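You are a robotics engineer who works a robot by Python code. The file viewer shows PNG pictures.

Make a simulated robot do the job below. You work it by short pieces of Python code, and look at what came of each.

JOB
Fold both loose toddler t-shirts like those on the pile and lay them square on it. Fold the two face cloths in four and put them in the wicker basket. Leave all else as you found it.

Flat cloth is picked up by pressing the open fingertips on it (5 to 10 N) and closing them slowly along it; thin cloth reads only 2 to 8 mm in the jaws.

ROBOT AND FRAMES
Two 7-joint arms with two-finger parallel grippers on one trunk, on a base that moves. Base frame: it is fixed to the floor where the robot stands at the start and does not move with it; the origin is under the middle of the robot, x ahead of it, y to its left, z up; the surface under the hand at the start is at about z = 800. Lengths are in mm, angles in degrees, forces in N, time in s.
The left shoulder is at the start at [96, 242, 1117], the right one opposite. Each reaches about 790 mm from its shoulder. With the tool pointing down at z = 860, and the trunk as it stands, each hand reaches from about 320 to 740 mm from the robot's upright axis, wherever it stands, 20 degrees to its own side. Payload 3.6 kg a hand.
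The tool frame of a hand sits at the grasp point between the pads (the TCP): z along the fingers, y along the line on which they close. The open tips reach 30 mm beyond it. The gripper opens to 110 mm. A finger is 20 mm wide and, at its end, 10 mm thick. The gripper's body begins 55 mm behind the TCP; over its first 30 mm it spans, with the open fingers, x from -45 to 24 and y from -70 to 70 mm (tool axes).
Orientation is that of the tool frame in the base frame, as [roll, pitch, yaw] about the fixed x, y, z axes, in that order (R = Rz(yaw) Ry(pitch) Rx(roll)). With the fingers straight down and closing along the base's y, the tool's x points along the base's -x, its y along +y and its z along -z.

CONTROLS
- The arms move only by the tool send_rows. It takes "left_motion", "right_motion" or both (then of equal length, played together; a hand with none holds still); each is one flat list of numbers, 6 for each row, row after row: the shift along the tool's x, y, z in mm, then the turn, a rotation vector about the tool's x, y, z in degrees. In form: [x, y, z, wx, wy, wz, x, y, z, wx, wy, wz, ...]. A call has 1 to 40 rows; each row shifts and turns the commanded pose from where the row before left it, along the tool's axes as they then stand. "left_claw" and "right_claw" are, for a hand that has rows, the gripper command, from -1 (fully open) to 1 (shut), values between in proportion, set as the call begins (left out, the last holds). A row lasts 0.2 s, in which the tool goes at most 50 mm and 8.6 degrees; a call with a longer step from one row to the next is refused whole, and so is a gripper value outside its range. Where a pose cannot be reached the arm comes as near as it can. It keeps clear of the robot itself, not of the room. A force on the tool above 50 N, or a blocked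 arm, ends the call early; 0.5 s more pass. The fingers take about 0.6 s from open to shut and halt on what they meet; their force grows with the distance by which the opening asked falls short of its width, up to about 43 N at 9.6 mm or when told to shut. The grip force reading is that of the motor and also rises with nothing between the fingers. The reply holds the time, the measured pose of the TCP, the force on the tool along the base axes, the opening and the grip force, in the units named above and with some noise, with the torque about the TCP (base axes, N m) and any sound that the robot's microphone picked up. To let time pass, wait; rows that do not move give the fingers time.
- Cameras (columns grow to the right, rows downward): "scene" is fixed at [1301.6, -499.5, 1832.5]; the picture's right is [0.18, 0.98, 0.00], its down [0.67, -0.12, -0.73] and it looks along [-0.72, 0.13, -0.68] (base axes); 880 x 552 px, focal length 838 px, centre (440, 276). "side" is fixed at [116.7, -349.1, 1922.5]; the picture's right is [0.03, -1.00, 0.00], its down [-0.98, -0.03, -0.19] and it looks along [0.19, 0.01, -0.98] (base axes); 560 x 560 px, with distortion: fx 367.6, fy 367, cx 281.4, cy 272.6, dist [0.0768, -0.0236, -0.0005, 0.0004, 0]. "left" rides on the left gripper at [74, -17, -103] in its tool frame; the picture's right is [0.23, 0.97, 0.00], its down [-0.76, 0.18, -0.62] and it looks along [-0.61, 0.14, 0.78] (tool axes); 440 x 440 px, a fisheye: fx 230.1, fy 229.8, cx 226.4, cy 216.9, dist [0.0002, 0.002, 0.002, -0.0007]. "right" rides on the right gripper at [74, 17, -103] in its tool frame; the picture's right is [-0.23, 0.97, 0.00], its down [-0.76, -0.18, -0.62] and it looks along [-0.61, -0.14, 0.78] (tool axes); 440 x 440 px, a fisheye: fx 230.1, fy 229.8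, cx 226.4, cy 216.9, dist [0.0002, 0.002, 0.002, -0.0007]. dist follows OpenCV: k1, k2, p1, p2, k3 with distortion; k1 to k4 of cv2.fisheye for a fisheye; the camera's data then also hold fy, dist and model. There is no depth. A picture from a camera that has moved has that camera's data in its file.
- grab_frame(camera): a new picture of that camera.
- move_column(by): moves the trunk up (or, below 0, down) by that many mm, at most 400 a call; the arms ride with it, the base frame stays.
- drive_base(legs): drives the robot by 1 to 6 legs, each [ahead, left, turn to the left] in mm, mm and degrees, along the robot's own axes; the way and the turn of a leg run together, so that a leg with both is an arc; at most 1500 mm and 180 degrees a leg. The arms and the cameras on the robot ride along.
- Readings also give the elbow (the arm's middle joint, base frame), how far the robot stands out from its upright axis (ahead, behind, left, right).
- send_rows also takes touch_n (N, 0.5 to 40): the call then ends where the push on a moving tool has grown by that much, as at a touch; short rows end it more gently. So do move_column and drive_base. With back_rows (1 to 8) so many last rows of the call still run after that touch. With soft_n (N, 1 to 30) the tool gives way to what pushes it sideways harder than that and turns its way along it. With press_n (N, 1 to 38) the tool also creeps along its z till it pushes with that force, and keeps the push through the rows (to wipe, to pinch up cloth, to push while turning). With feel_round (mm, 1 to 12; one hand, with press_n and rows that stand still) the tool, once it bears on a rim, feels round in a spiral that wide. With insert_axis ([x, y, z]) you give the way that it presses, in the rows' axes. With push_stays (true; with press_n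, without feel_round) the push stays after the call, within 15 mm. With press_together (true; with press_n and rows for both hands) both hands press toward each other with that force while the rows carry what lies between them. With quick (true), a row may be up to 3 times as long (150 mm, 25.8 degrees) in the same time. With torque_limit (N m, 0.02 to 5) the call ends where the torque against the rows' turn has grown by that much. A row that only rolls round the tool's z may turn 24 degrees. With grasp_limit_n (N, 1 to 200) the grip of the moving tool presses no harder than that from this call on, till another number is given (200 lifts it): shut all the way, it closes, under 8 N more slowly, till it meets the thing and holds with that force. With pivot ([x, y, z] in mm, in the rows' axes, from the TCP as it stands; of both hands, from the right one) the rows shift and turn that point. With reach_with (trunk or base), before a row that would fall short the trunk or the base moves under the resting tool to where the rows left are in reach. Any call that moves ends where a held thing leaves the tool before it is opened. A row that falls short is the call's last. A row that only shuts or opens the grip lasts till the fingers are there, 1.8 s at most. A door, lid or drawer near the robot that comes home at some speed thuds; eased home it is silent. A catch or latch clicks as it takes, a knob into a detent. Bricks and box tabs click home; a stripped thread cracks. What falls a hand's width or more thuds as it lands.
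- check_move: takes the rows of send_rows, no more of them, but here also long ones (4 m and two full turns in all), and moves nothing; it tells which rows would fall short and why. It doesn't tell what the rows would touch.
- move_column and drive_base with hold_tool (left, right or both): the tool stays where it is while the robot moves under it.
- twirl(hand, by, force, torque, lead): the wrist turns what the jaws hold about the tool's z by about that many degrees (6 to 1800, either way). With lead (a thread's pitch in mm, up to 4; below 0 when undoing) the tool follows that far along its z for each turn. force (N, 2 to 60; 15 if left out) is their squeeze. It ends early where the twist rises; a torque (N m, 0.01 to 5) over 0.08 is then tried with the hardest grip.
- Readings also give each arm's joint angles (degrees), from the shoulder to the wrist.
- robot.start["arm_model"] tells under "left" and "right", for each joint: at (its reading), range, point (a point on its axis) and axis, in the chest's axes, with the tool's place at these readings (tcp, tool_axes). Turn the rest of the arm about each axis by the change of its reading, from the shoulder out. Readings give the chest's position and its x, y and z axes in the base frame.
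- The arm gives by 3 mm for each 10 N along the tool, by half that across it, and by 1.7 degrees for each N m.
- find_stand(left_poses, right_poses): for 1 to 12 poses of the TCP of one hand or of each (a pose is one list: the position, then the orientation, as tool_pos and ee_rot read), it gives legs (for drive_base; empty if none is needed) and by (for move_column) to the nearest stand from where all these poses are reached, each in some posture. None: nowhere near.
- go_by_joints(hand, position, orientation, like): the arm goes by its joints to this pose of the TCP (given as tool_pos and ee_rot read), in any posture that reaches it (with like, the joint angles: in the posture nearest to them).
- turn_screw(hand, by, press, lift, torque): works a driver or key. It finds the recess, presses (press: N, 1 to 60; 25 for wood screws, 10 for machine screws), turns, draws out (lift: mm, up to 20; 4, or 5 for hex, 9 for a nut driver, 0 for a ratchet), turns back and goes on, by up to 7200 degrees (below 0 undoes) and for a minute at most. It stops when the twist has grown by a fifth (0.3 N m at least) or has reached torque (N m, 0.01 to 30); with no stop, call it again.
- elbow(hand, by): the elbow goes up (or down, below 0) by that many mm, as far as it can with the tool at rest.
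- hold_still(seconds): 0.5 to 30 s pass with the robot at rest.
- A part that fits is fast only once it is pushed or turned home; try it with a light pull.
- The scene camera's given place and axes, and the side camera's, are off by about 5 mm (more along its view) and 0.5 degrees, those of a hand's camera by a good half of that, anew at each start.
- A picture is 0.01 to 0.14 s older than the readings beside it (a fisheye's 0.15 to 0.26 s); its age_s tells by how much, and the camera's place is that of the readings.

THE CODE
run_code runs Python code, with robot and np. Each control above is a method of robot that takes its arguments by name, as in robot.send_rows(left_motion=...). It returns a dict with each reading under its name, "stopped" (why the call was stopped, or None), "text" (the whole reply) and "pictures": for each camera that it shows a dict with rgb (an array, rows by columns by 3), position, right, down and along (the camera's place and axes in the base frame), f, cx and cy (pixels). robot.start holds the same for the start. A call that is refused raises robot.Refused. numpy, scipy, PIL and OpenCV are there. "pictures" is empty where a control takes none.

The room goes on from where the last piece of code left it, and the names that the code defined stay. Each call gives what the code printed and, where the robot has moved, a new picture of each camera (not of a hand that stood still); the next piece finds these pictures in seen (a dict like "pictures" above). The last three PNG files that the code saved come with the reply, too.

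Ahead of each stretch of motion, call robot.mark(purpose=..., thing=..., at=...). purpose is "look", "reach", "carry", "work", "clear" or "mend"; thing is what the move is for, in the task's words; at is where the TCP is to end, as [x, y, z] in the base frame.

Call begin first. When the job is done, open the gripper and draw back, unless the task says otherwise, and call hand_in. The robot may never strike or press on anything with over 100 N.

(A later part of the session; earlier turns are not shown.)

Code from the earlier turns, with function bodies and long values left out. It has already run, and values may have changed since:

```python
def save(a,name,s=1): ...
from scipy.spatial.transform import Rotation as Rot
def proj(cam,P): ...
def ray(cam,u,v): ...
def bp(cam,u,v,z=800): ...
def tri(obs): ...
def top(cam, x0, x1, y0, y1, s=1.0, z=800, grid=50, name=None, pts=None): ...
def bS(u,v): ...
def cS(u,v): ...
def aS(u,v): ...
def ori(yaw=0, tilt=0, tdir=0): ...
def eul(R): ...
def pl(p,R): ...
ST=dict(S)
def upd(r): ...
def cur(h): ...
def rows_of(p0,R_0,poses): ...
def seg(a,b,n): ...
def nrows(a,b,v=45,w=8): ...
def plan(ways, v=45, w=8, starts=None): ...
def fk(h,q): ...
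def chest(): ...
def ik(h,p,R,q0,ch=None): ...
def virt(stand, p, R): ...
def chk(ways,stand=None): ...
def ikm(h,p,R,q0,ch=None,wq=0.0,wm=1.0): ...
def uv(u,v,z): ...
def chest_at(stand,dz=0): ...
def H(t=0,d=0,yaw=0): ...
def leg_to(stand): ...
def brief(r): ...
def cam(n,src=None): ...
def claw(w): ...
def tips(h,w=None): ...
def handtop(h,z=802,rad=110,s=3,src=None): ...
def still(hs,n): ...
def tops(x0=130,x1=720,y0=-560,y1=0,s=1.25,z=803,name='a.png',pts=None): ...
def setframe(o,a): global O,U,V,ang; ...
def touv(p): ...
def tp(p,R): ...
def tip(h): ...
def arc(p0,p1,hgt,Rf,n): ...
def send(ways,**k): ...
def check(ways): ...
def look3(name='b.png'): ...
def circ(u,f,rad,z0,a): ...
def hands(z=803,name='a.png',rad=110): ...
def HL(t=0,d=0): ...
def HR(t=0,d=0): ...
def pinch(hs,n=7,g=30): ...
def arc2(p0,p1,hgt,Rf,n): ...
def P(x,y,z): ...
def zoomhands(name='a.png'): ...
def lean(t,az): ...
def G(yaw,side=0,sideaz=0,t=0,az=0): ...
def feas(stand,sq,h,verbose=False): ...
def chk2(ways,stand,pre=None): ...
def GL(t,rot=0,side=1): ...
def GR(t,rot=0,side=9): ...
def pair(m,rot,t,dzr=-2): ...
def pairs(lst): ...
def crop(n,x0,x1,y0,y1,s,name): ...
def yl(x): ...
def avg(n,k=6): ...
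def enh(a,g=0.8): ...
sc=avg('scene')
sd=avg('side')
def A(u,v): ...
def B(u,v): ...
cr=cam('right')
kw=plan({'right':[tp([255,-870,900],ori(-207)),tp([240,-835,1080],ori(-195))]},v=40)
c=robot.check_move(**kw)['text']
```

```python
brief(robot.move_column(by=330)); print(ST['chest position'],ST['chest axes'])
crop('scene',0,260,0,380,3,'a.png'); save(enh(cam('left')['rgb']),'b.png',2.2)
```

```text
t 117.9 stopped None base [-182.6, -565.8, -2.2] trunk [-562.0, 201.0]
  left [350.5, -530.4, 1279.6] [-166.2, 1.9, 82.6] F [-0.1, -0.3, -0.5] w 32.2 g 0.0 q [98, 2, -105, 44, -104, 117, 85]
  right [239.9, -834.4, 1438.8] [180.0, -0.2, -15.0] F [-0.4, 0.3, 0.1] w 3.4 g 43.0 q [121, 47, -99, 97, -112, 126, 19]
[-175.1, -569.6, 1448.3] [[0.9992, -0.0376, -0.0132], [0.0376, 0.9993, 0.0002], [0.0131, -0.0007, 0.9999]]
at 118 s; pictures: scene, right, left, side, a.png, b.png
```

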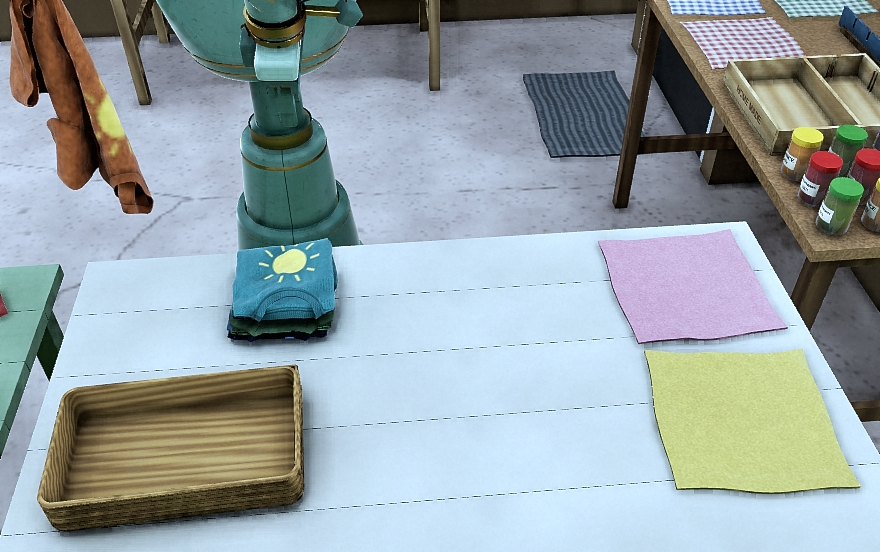

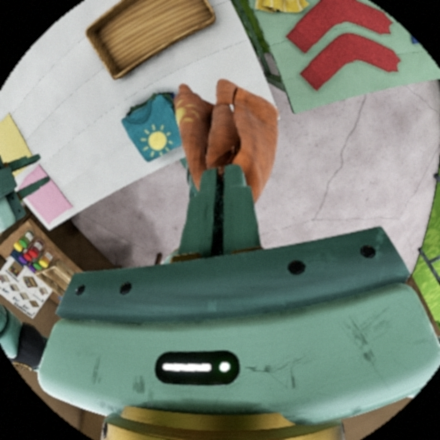

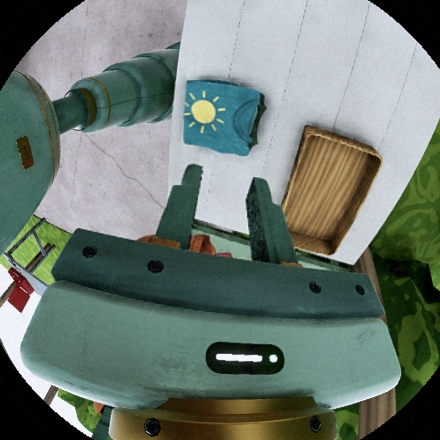

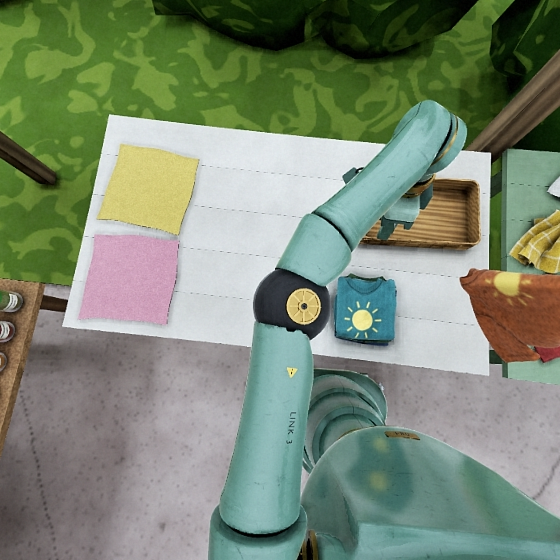

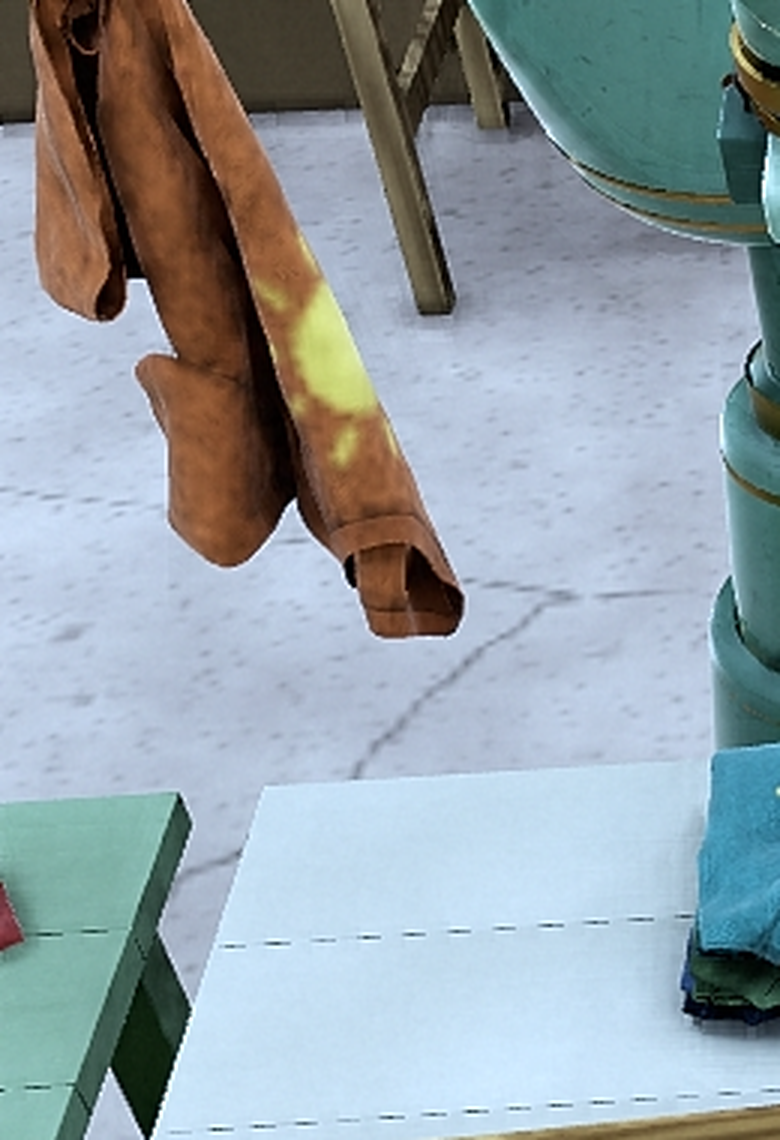

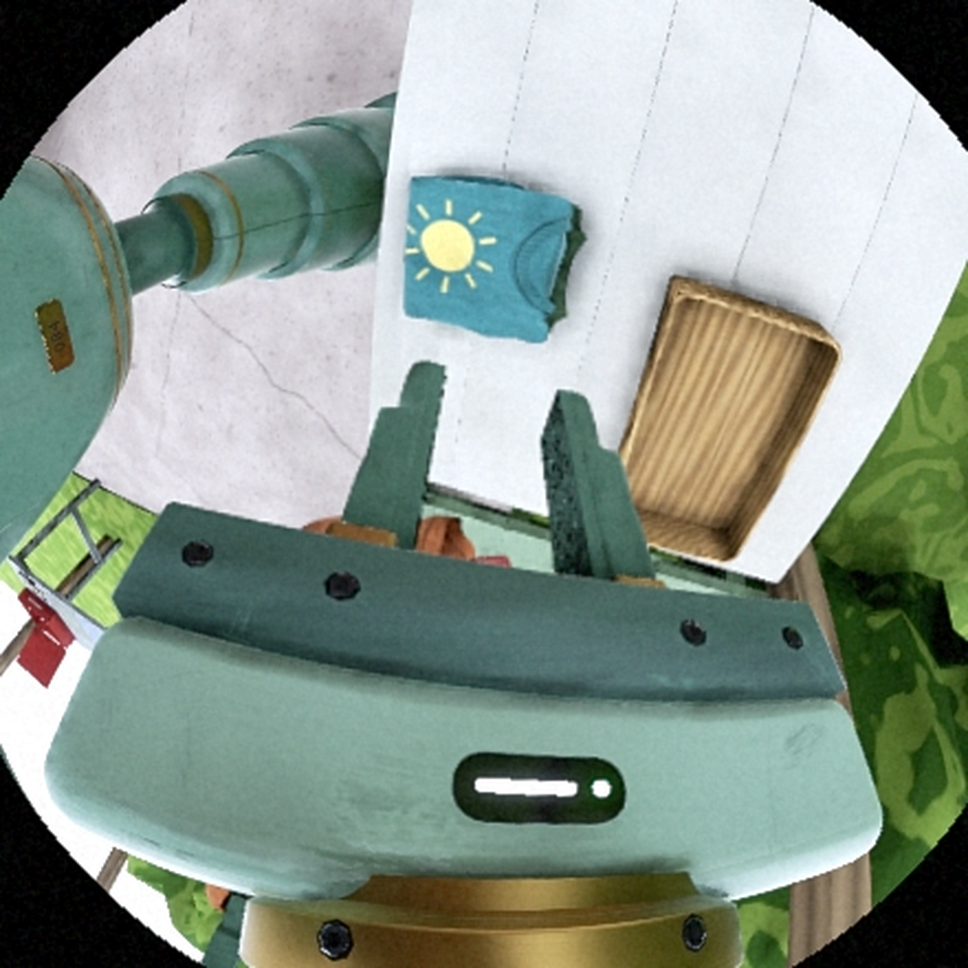

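```python
robot.mark(purpose='carry',thing='orange t-shirt',at=[330,-340,1420])
brief(robot.drive_base(legs=[leg_to((-130,-280,-2.2))]))
print(tip('left'),tip('right'))
ways={'right':[tp([315,-470,1400],ori(-245)),tp([330,-370,1390],ori(-300))],
      'left':[tp([370,-130,1215],G(266,0,0,35,88)),tp([340,-110,1170],G(268,0,0,70,88))]}
kw=plan(ways,w=8.0); c=robot.check_move(**kw)['text'];print(c)
if c.startswith('every'):
    brief(robot.send_rows(**kw,left_claw=claw(50))); robot.hold_still(seconds=1)
    save(enh(avg('scene',4)['rgb'][0:330,320:600]),'a.png',3.4); save(enh(avg('left',4)['rgb']),'b.png',2.2)
```

```text
t 121.0 stopped None base [-129.7, -282.8, -2.0] trunk [-562.0, 201.0]
  left [402.8, -247.3, 1281.0] [-166.2, 1.9, 82.6] F [-0.1, -0.4, -0.4] w 32.2 g 0.0 q [98, 2, -105, 44, -104, 117, 85]
  right [291.6, -551.6, 1439.6] [-179.9, -0.2, -15.1] F [-0.1, 0.4, -0.2] w 3.4 g 43.1 q [121, 47, -99, 97, -112, 126, 19]
[ 395.57918814 -247.33623695 1251.88198903] [ 291.71474368 -551.57672787 1409.60022846]
every row is in reach
t 124.4 stopped None base [-129.7, -282.9, -2.0] trunk [-562.0, 201.0]
  left [341.5, -80.9, 1179.8] [179.3, 70.1, 87.2] F [0.5, -0.5, -0.3] w 50.2 g 0.0 q [51, 53, -66, 77, -58, 77, 61]
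  right [330.2, -369.3, 1420.1] [-179.8, 0.0, -119.9] F [0.2, 0.1, -0.7] w 3.1 g 43.3 q [106, 17, -83, 80, -124, 131, 136]
  >> left joints allow a turn about the tool's z of: [240.0, -120.0] | right joints allow a turn about the tool's z of: [60.0, -310.0]
at 126 s; pictures: scene, right, left, side, a.png, b.png
```

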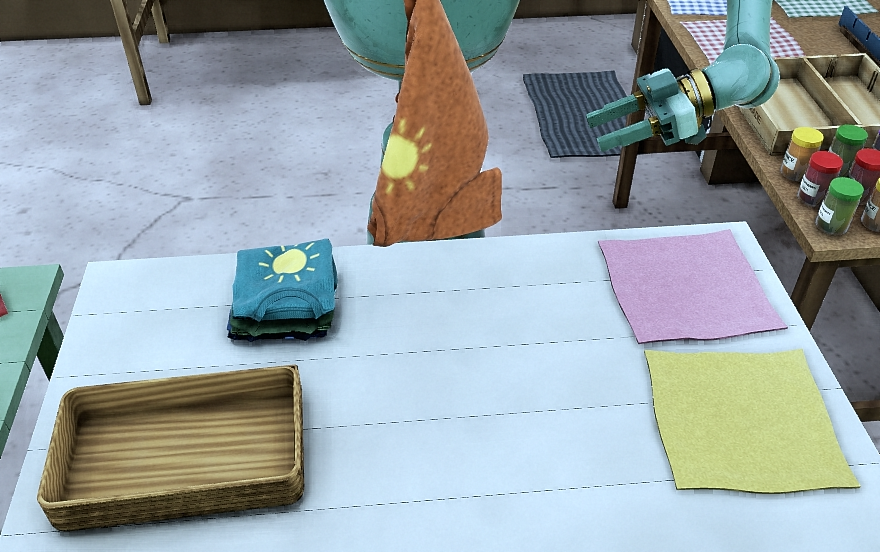

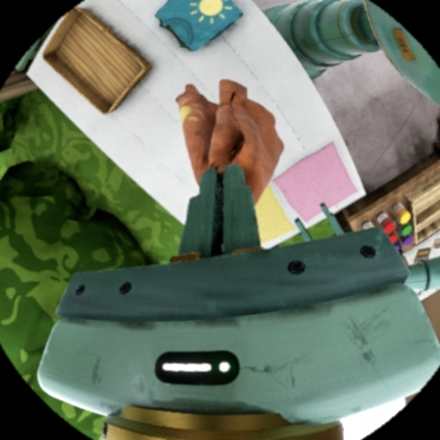

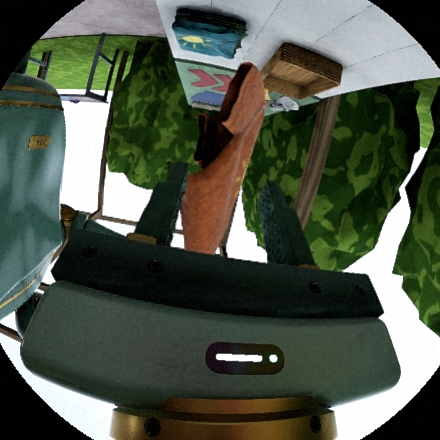

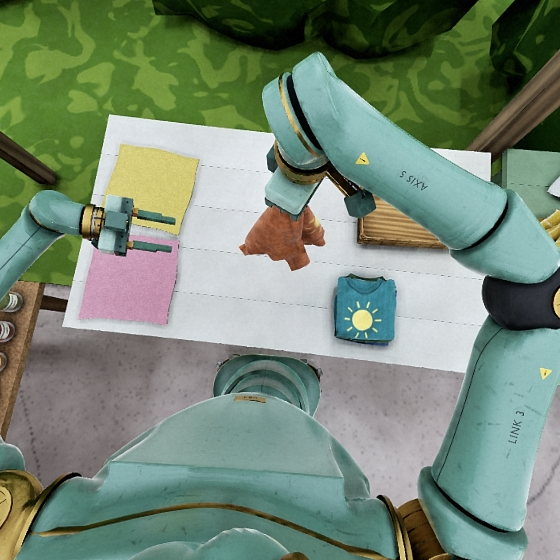

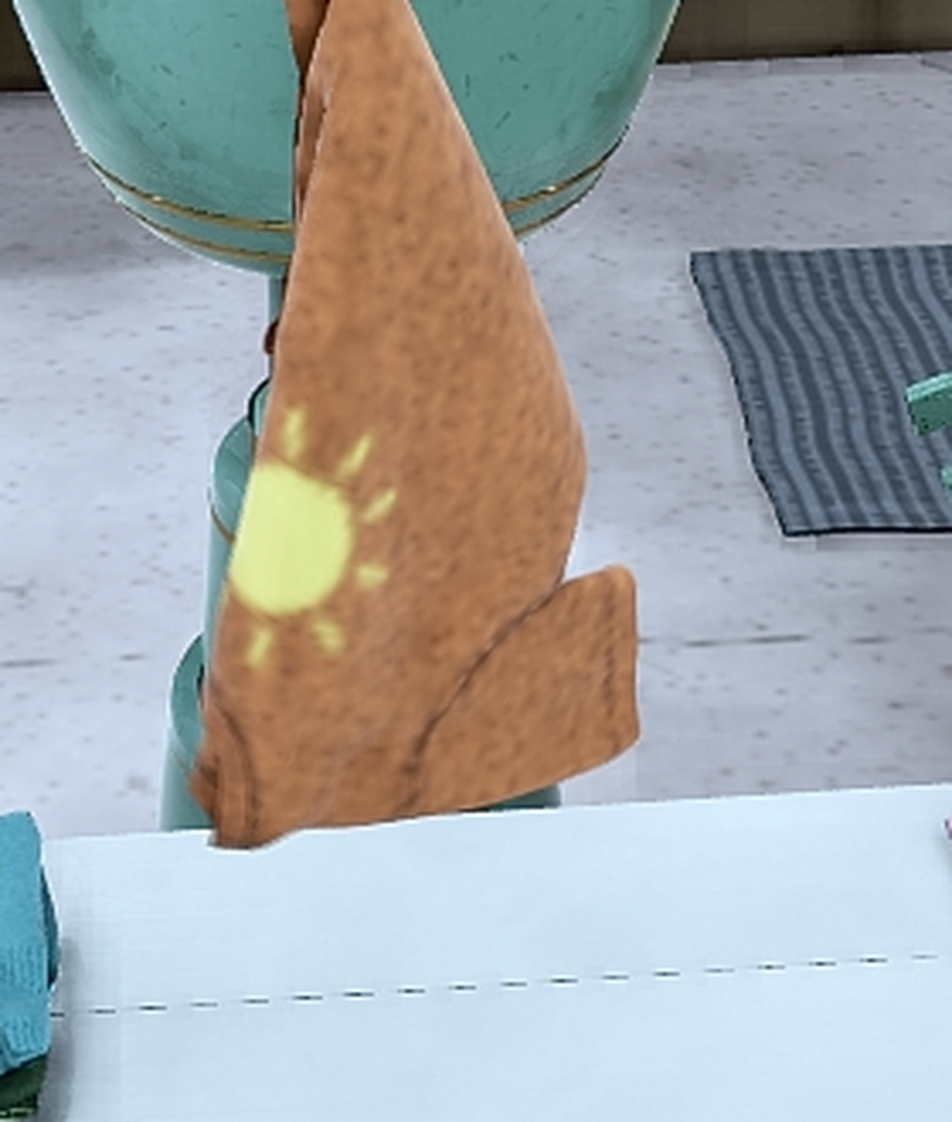

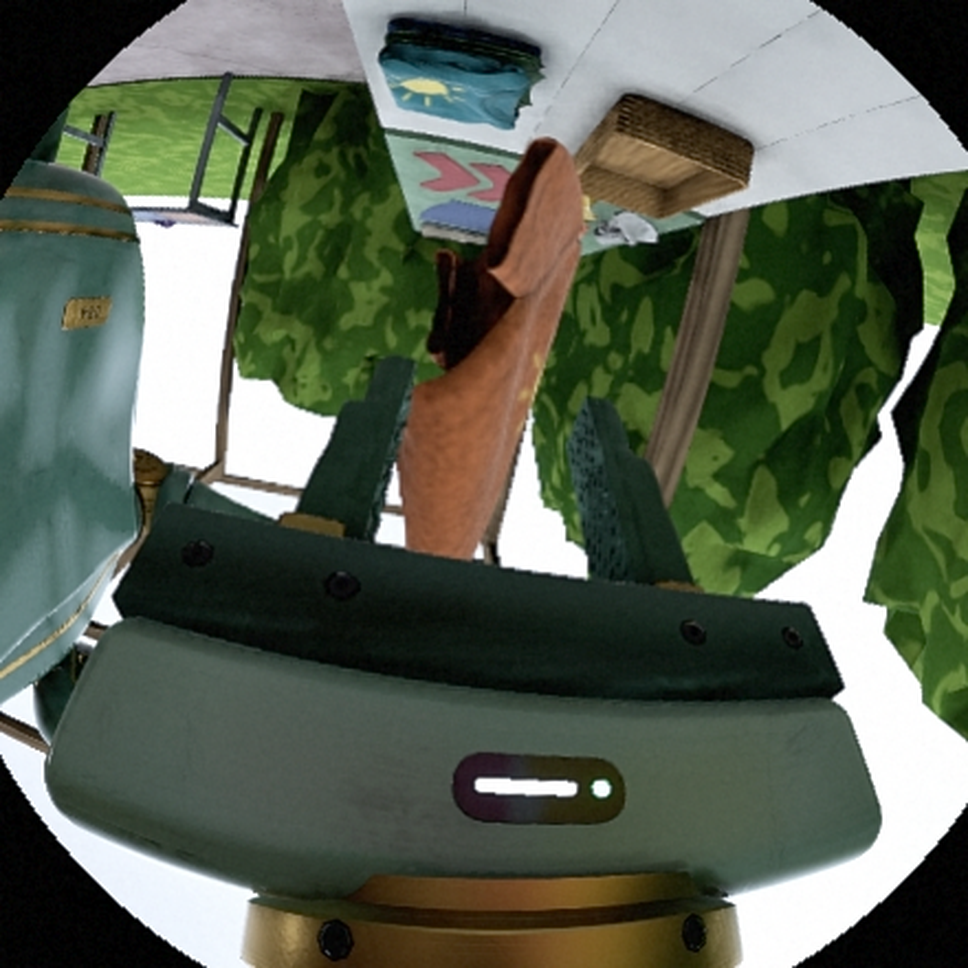

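```python
sd=avg('side',8); cl=avg('left',8); cr=avg('right',8); sc=avg('scene',4)
save(enh(sd['rgb'][195:285,228:338]),'a.png',10)
save(enh(cl['rgb'][50:260,160:290][::-1,::-1],0.5),'b.png',5)
save(enh(cr['rgb'][65:225,160:300]),'c.png',6)
```

```text
at 128 s; pictures: a.png, b.png, c.png
```

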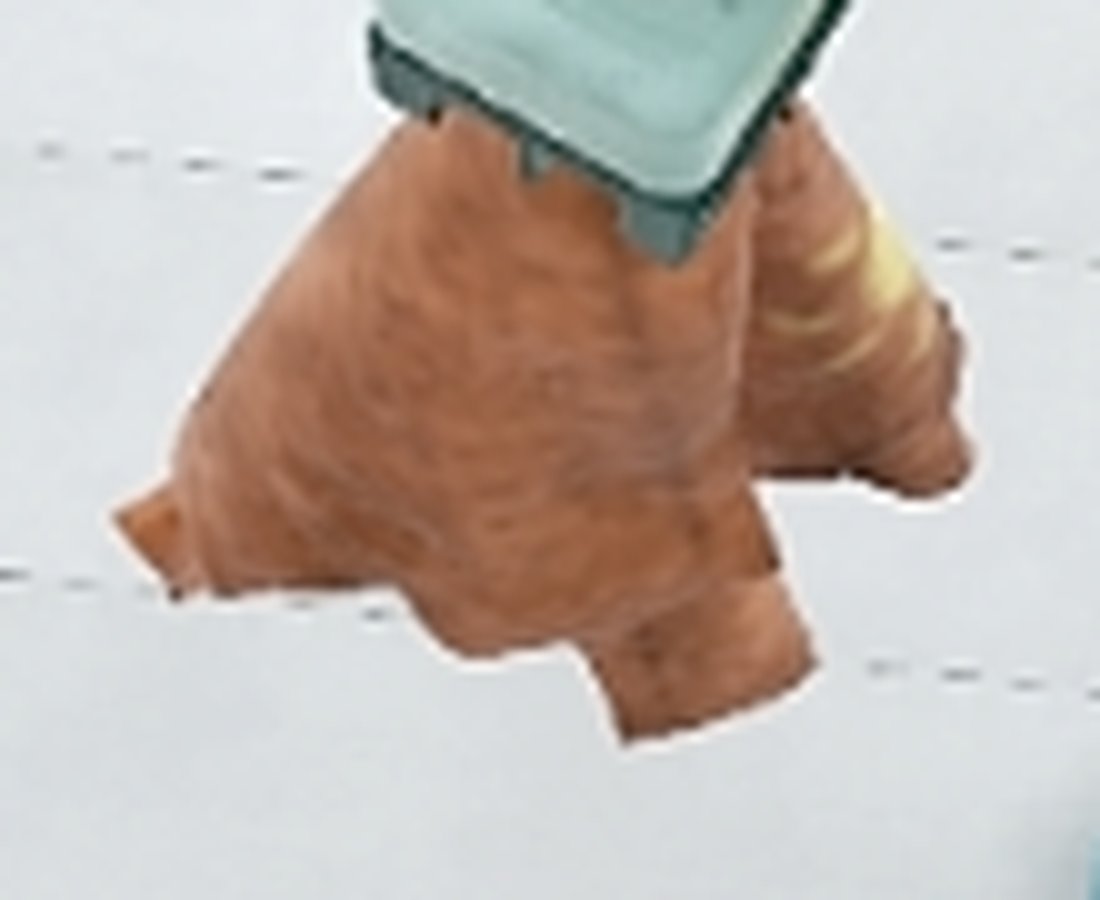

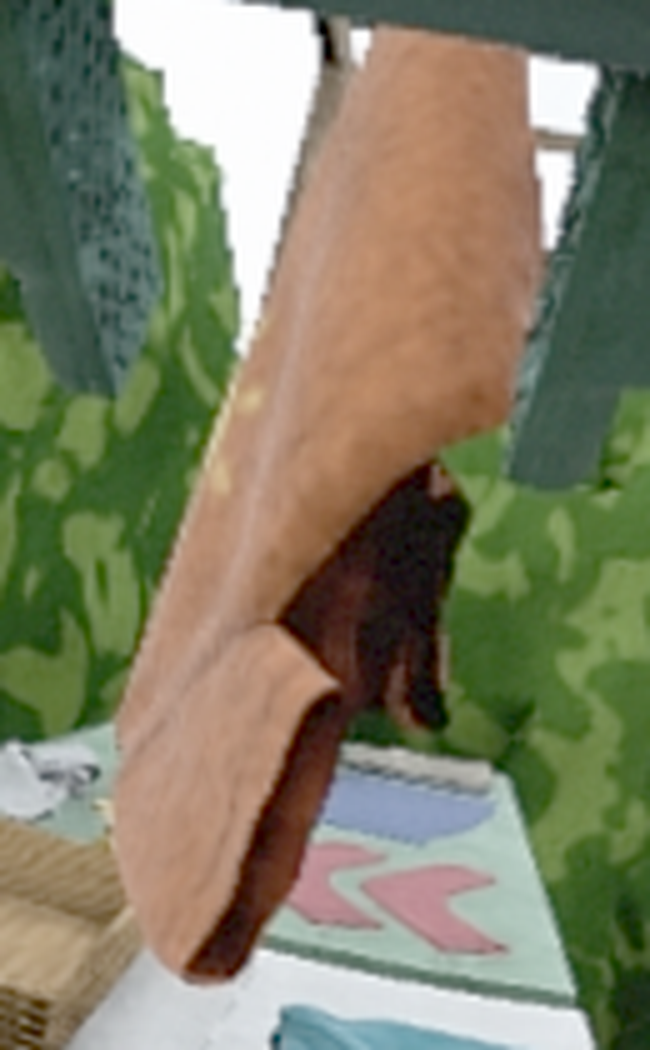

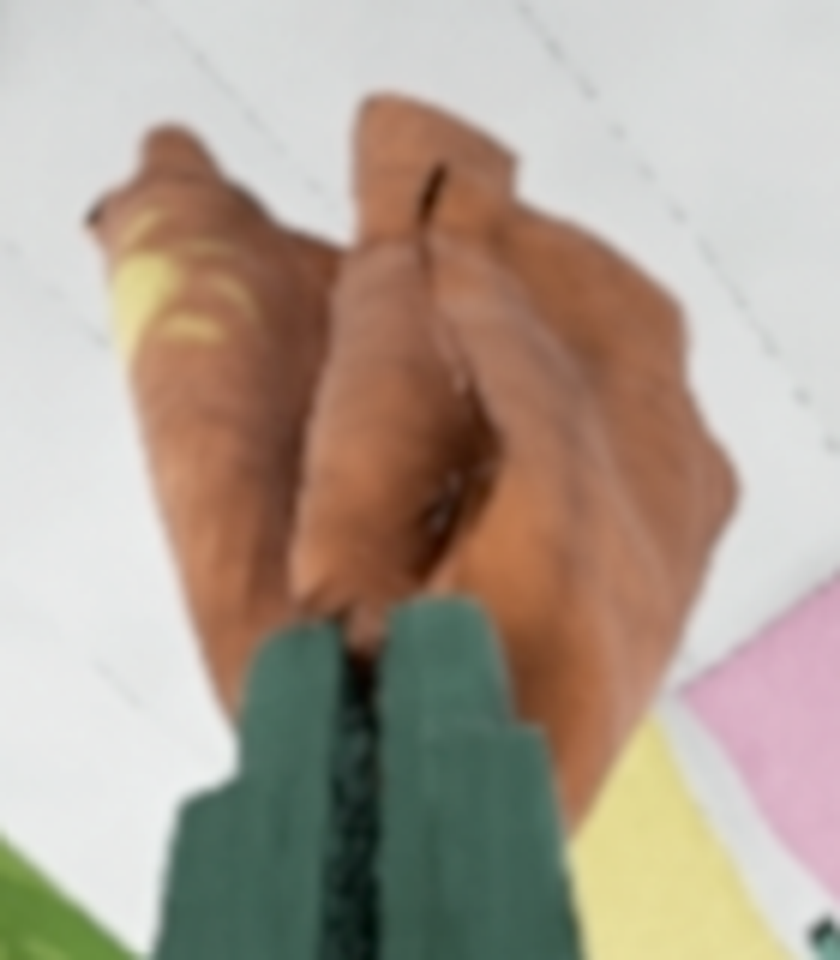

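```python
def movecam(c,pose0,pose1):
    D=pose1[1]*pose0[1].inv(); c=dict(c)
    c['position']=D.apply(c['position']-pose0[0])+pose1[0]
    for k in('right','down','along'): c[k]=D.apply(c[k])
    return c
old=(P(239.9,-834.4,1438.8),Rot.from_euler('xyz',[180,-0.2,-15],degrees=True))
so=movecam(sc,old,cur('right'))
o1=(so,33,106); o2=(cl,196,156.6); o3=(cr,234,92.5); o4=(sd,305.5,252)
for ob in([o1,o2],[o1,o3],[o1,o4],[o1,o2,o3,o4]): print(tri(ob))
p=tri([o1,o2,o3,o4])[0]
for c in(cl,cr,sd,sc): print(proj(c,p))
print('sleeve near', tri([(so,46,120),(sd,309.5,261)]), tri([(so,75,188),(cr,222,81)]))
print('far cuff',tri([(sc,504,169),(sd,245.5,254.5)]),tri([(sc,504,169),(cl,222,121)]),tri([(sc,506,218),(cl,248,63)]))
print('collar',tri([(sc,383,248),(so,152,209)]))
```

```text
(array([ 294.8096191 , -289.41981138, 1173.71391975]), [8.2, 8.2])
(array([ 295.83883242, -388.93872057, 1229.89024872]), [1.9, 1.9])
(array([ 295.0191131 , -390.16219038, 1230.61187246]), [1.0, 1.0])
(array([ 297.73909514, -384.00857341, 1200.96756507]), [23.5, 22.5, 2.4, 9.5])
[194.99666386 168.62990498]
[235.77052427  92.27488067]
[301.62732294 254.70606446]
[400.44027748 114.42358528]
sleeve near (array([ 293.82862151, -398.06138736, 1207.88073407]), [10.1, 10.1]) (array([ 308.33118737, -403.52246923, 1101.25758347]), [0.9, 0.9])
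far cuff (array([ 320.261451  , -248.1438969 , 1104.84767744]), [12.4, 12.4]) (array([ 330.14059037, -238.96856803, 1116.14476671]), [3.0, 3.0]) (array([ 345.33894217, -236.18065673, 1036.41001453]), [3.6, 3.6])
collar (array([ 401.06285001, -428.21135127, 1050.25140886]), [1.3, 1.3])
at 128 s; pictures: none, as the robot has not moved
```

```python
robot.mark(purpose='reach',thing='orange t-shirt, second hem corner',at=[370,-345,1235])
ways={'right':[tp([330,-370,1390],ori(-222)),tp([330,-370,1390],ori(-144))],
      'left':[tp([355,-150,1205],G(269,0,0,80,89)),tp([368,-215,1232],G(270,0,0,92,90))]}
kw=plan(ways,w=8.5); c=robot.check_move(**kw)['text'];print(c)
if c.startswith('every'):
    brief(robot.send_rows(**kw,left_claw=claw(36))); robot.hold_still(seconds=1)
    sd=avg('side',6); cl=avg('left',6); cr=avg('right',4); sc=avg('scene',4)
    save(enh(sc['rgb'][0:260,330:560]),'a.png',4.4); save(enh(cl['rgb'][20:270,110:340][::-1,::-1],0.6),'b.png',4.4); save(enh(sd['rgb'][150:280,200:360]),'c.png',7)
```

```text
every row is in reach
t 132.4 stopped None base [-129.7, -282.9, -2.0] trunk [-562.0, 201.0]
  left [368.2, -185.3, 1231.1] [-9.1, 88.3, -98.8] F [0.0, -0.5, -0.3] w 36.3 g 0.0 q [47, 39, -58, 74, -45, 71, 61]
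  right [330.2, -369.8, 1420.2] [180.0, 0.1, 35.8] F [-0.5, 0.5, -0.9] w 3.1 g 42.9 q [116, 17, -97, 80, -106, 117, -15]
  >> left joints allow a turn about the tool's z of: [240.0, -160.0] | right joints allow a turn about the tool's z of: [210.0, -160.0]
at 134 s; pictures: scene, right, left, side, a.png, b.png, c.png
```

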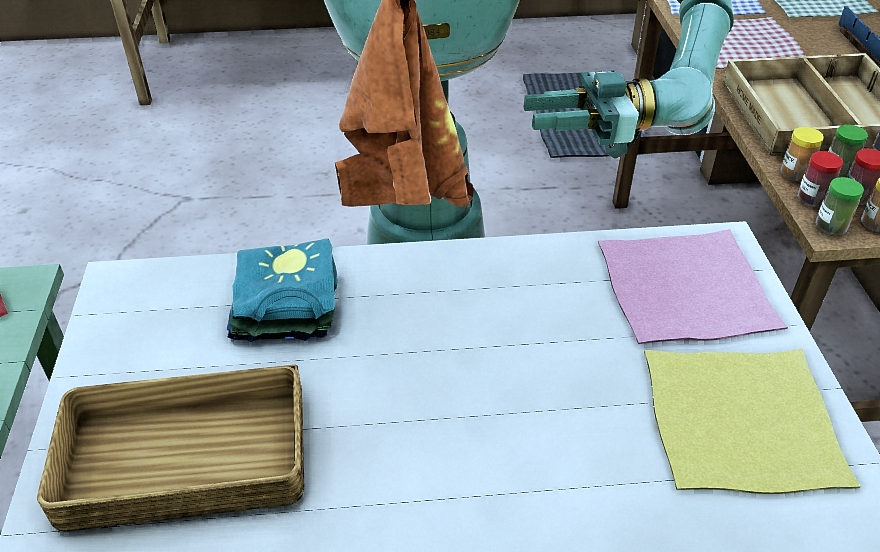

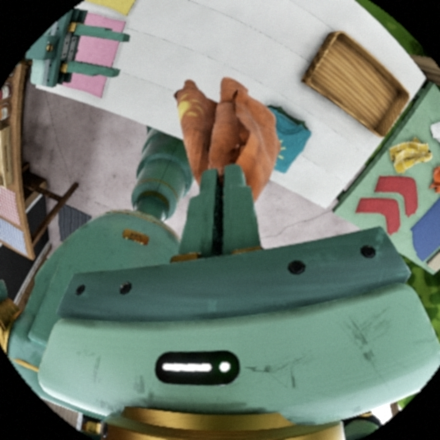

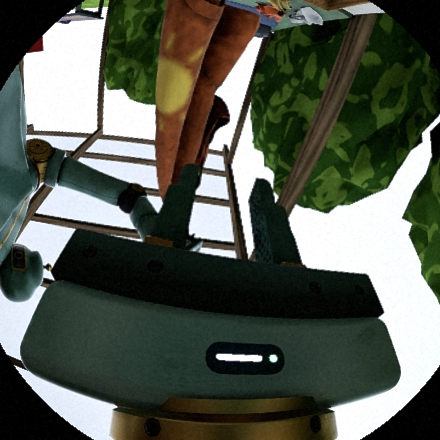

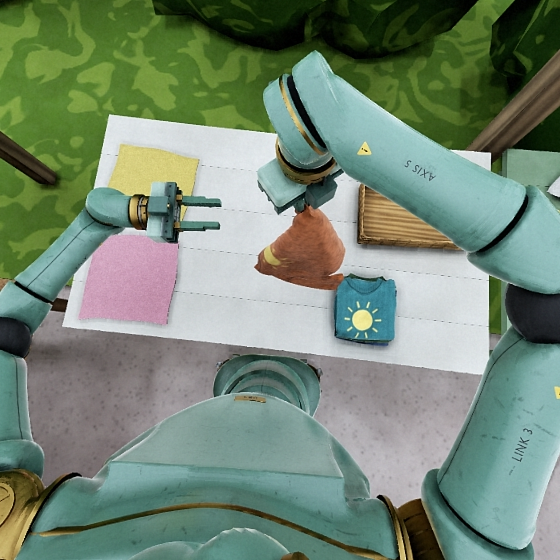

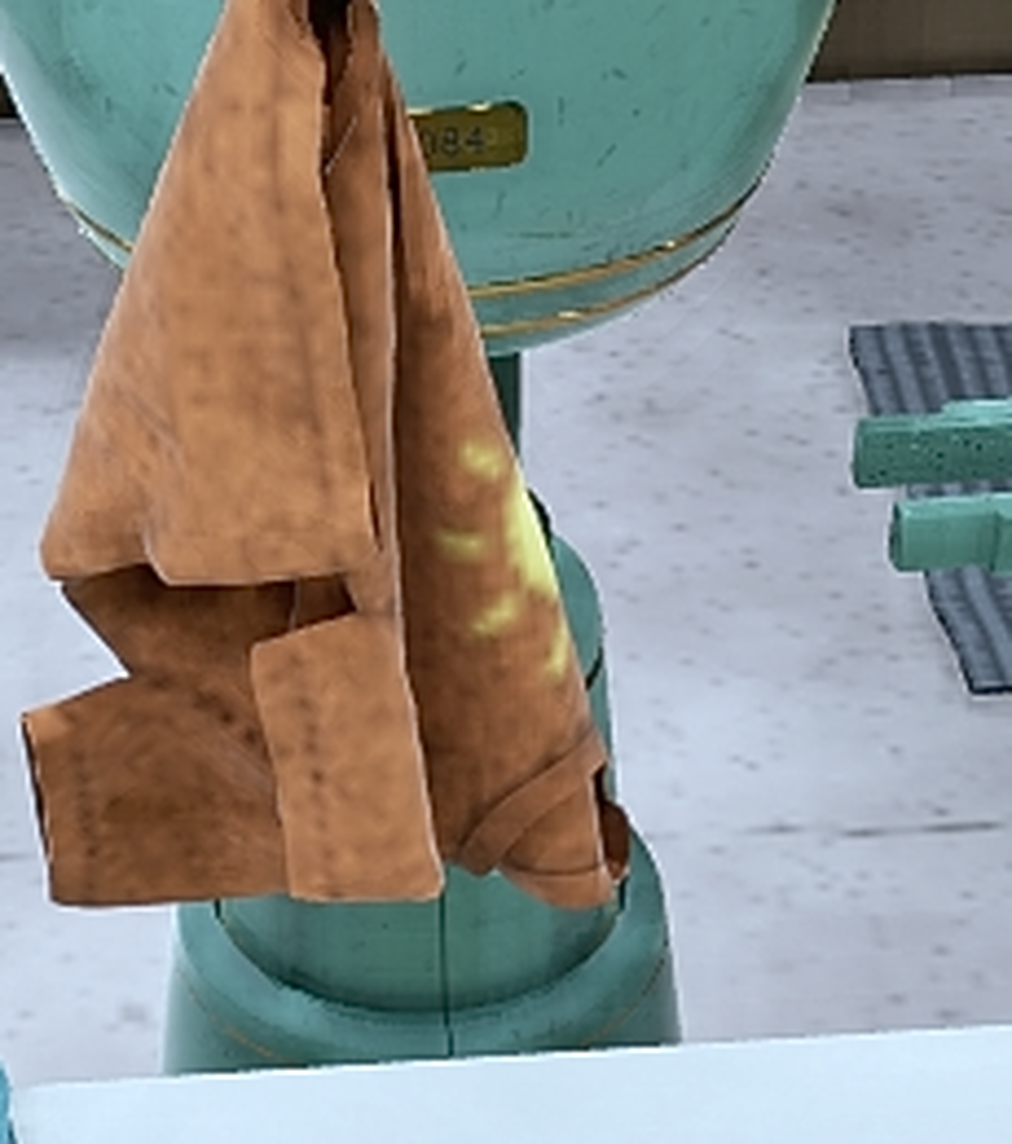

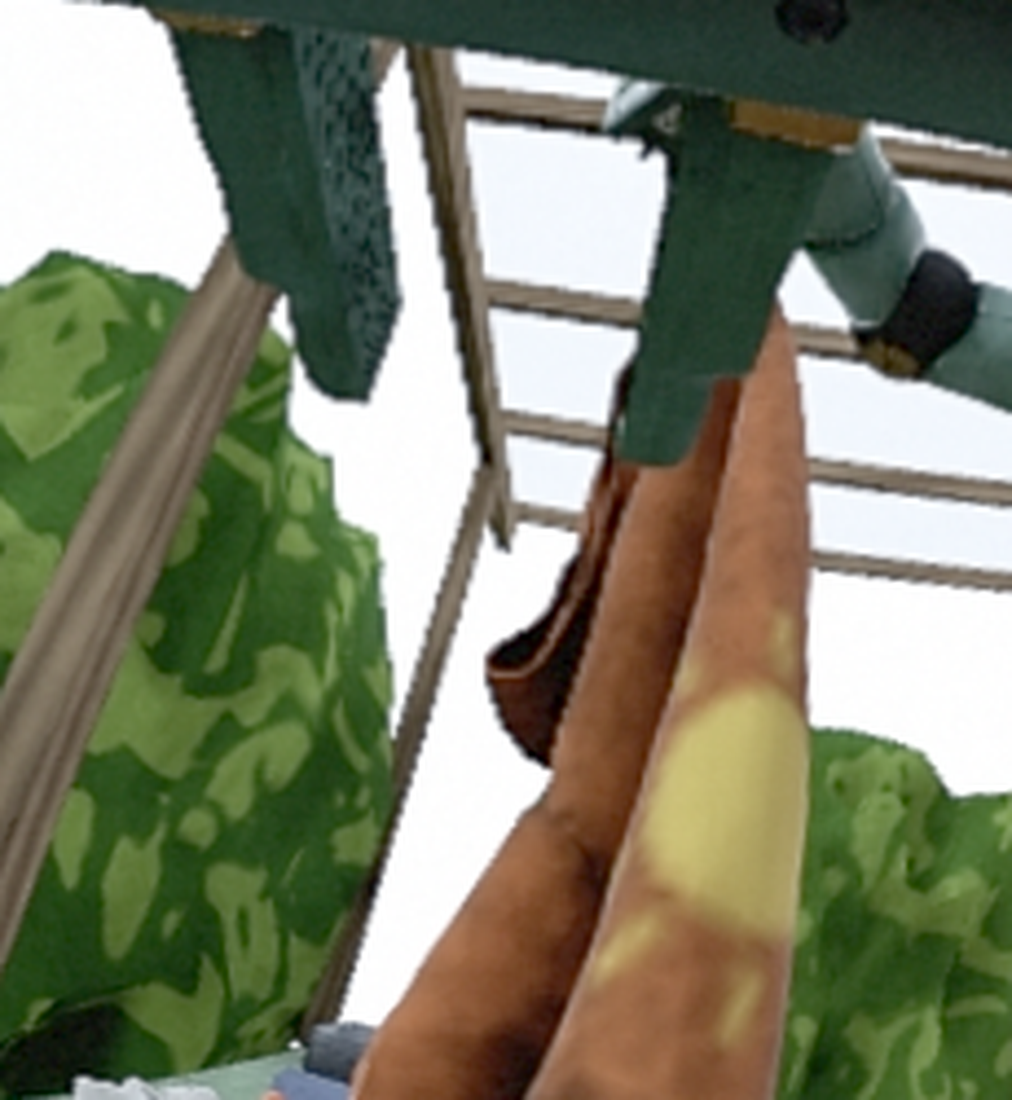

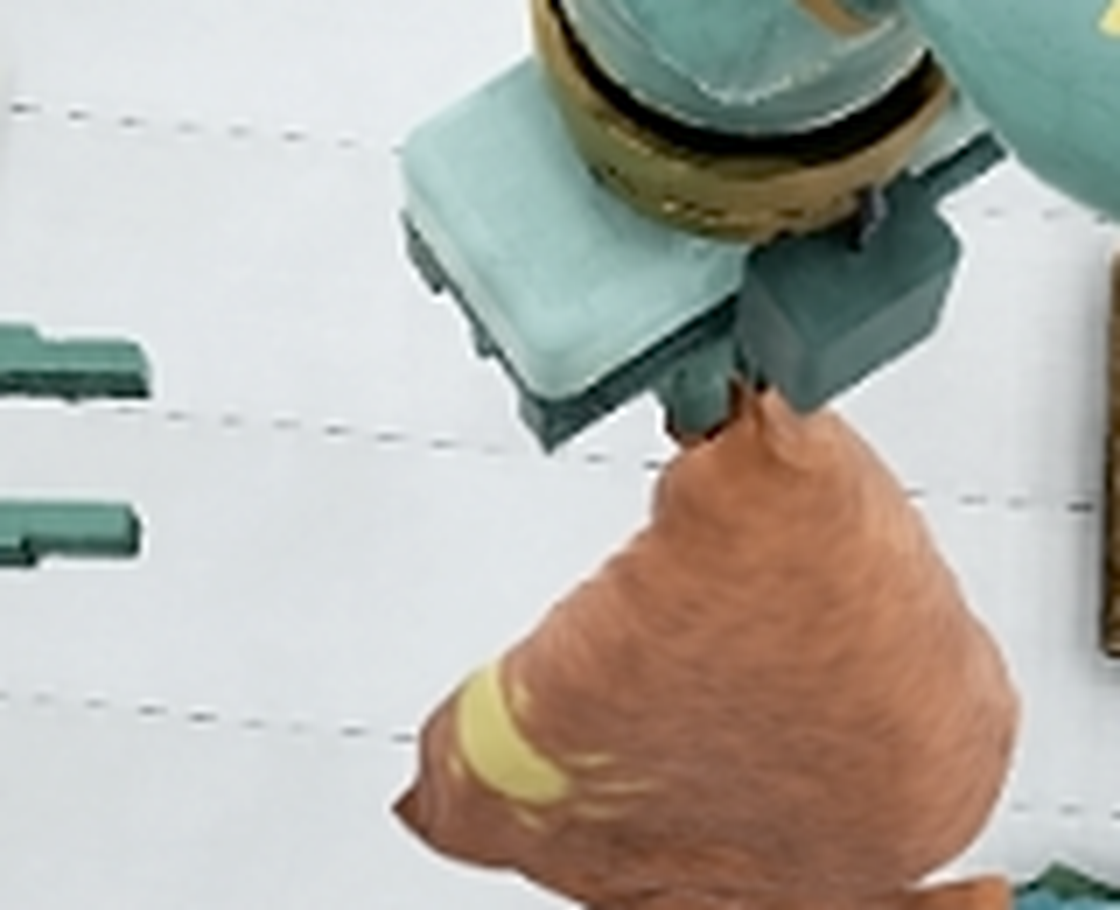

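```python
def LF(u,v): return (110+230-(u+.5)/4.4-.5, 20+250-(v+.5)/4.4-.5)
def SCc(u,v): return (330+(u+.5)/4.4-.5,(v+.5)/4.4-.5)
p,e=tri([(sc,*SCc(372,560)),(cl,*LF(489,668))]); print(p,e)
def bpy(c,u,v,y):
    w=ray(c,u,v); return c['position']+w*(y-c['position'][1])/w[1]
for n,q in [('corner',(489,668)),('inner layer',(530,668)),('inner up',(562,620)),('outer up',(552,600)),('roll',(577,668)),('roll low',(556,765)),('roll up',(600,570)),('armpit',(548,805))]:
    print(n,bpy(cl,*LF(*q),p[1]).round(1),bpy(cl,*LF(*q),p[1]+10).round(1))
print('armpit',tri([(sc,*SCc(362,612)),(cl,*LF(548,805))]))
print('lobe',tri([(sc,*SCc(160,580)),(cl,*LF(545,765))]))
print(tip('left'))
```

```text
[ 370.89332342 -375.04466627 1229.51194719] [3.1, 3.1]
corner [ 369.3 -375.  1232.2] [ 368.7 -365.  1229.6]
inner layer [ 357.9 -375.  1234.9] [ 357.6 -365.  1232.2]
inner up [ 351.9 -375.  1251.7] [ 351.9 -365.  1248.3]
outer up [ 356.2 -375.  1257.3] [ 355.9 -365.  1253.7]
roll [ 344.6 -375.  1237.9] [ 344.8 -365.  1235. ]
roll low [ 344.4 -375.  1208. ] [ 344.6 -365.  1206.1]
roll up [ 344. -375. 1270.] [ 344.2 -365.  1266. ]
armpit [ 344.  -375.  1196.1] [ 344.2 -365.  1194.6]
armpit (array([ 345.40327619, -375.19946735, 1193.90639807]), [2.5, 2.5])
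lobe (array([ 348.71336362, -437.13234565, 1215.75671739]), [3.4, 3.4])
[ 368.35907355 -215.28670424 1231.97878577]
at 134 s; pictures: none, as the robot has not moved
```

```python
Rg=G(270-12,0,0,90,78); d=Rg.apply([0,0,1]); print(d,Rg.apply([0,1,0]))
pe=P(368.5,-373,1233)
kw=plan({'left':[tp(pe-d*60,Rg),tp(pe-d*8,Rg)]},v=[40,20]); c=robot.check_move(**kw)['text'];print(c)
if c.startswith('every'):
    brief(robot.send_rows(**kw,left_claw=claw(31)))
    cl=avg('left',4); sc=avg('scene',3)
    save(enh(sc['rgb'][40:200,330:520]),'a.png',5); save(enh(cl['rgb'][80:260,140:320][::-1,::-1],0.6),'b.png',5)
```

```text
[-2.07911691e-01 -9.78147601e-01 -1.11022302e-16] [ 9.78147601e-01 -2.07911691e-01  3.33066907e-16]
every row is in reach
t 135.7 stopped None base [-129.7, -282.9, -2.0] trunk [-562.0, 201.0]
  left [375.8, -335.2, 1233.2] [-5.5, 89.8, -107.7] F [-0.2, -0.7, -0.8] w 31.3 g 0.2 q [58, 15, -66, 53, -52, 78, 59]
  right [330.4, -369.6, 1420.3] [-180.0, 0.1, 35.7] F [0.3, 0.3, 0.1] w 3.1 g 43.0 q [116, 17, -97, 80, -106, 117, -15]
  >> left joints allow a turn about the tool's z of: [230.0, -150.0]
at 136 s; pictures: scene, left, side, a.png, b.png
```

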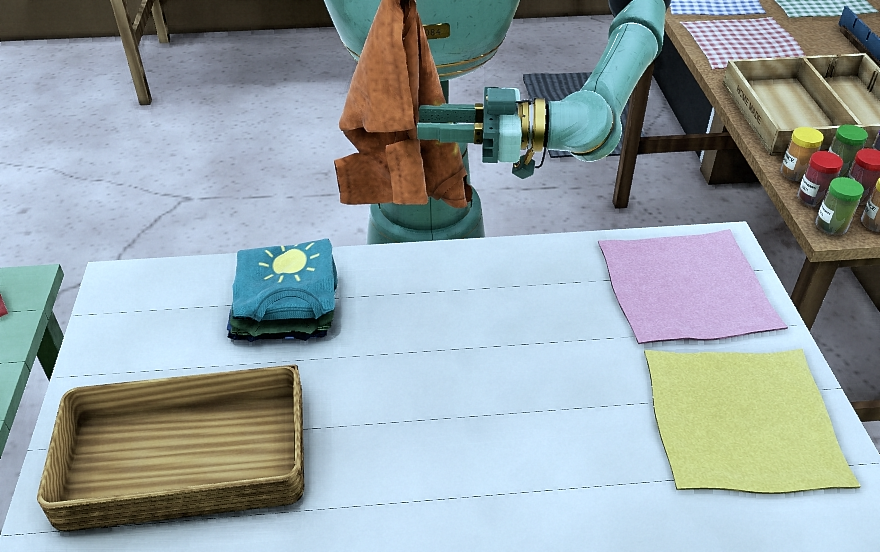

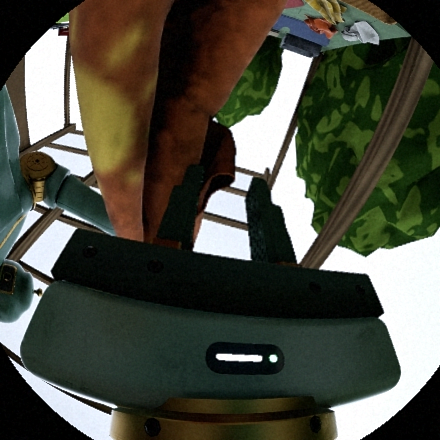

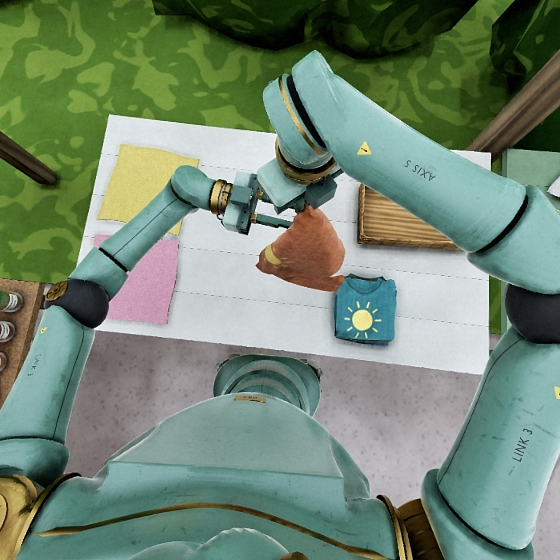

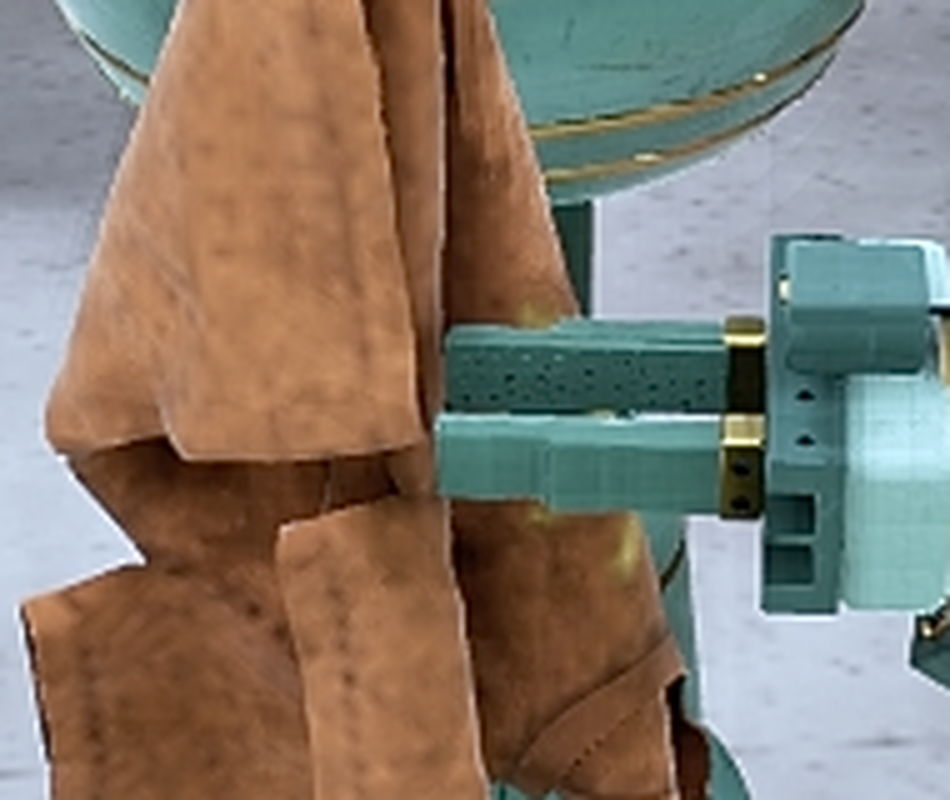

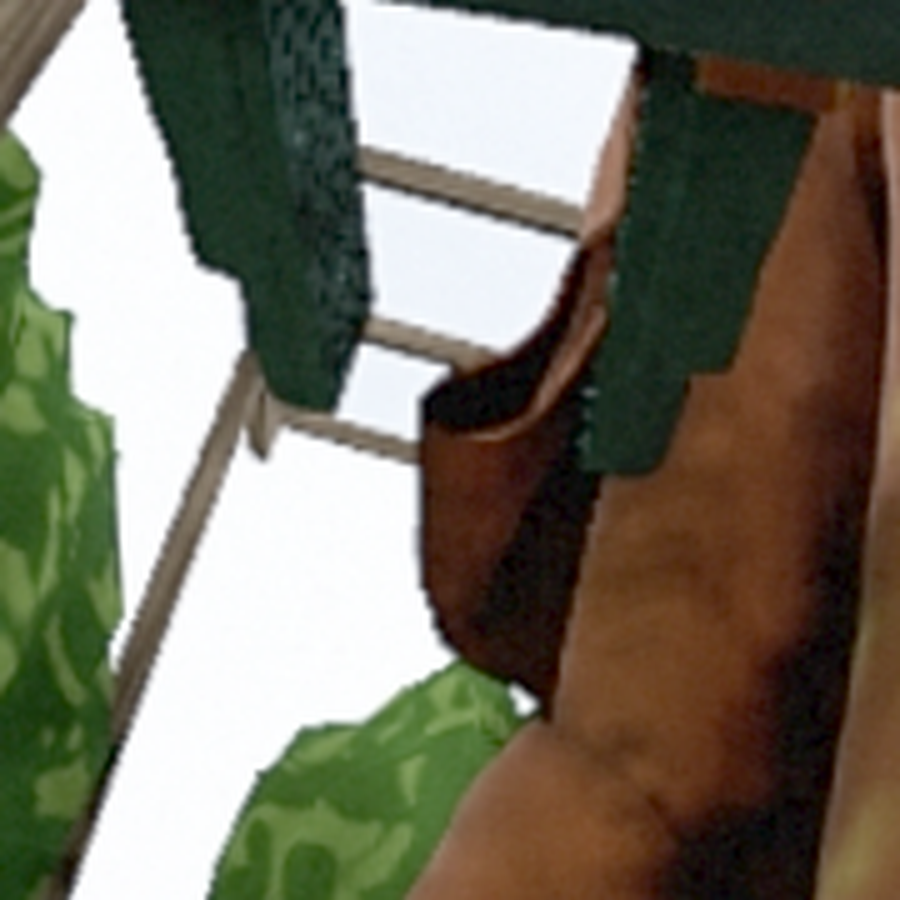

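```python
pe=P(366.5,-373,1232)
kw=plan({'left':[tp(pe+d*22,Rg)]},v=10)
brief(robot.send_rows(**kw))
save(enh(avg('left',3)['rgb'][80:260,140:320][::-1,::-1],0.6),'b.png',5)
brief(robot.send_rows(**still(['left'],4),left_claw=1,grasp_limit_n=35))
save(enh(cam('scene')['rgb'][40:200,330:520]),'a.png',5)
```

```text
t 137.3 stopped None base [-129.7, -282.9, -2.0] trunk [-562.0, 201.0]
  left [368.0, -365.5, 1232.5] [-3.6, 89.9, -105.9] F [0.1, -0.7, -0.7] w 31.3 g 0.0 q [57, 12, -66, 53, -52, 74, 60]
  right [330.4, -369.8, 1420.2] [-180.0, 0.1, 35.7] F [-0.1, 0.7, -0.1] w 3.1 g 43.0 q [116, 17, -97, 80, -106, 117, -15]
  >> left joints allow a turn about the tool's z of: [230.0, -150.0]
t 139.4 stopped None base [-129.7, -282.9, -2.0] trunk [-562.0, 201.0]
  left [368.3, -365.5, 1232.6] [50.1, 89.7, -52.1] F [0.3, -0.9, -0.2] w 2.5 g 43.3 q [57, 12, -66, 53, -52, 74, 60]
  right [330.5, -370.0, 1420.2] [-180.0, 0.1, 35.7] F [-0.1, 0.7, -0.1] w 3.1 g 42.7 q [116, 17, -97, 80, -106, 117, -15]
  >> left joints allow a turn about the tool's z of: [230.0, -150.0]
at 139 s; pictures: scene, left, side, b.png, a.png
```

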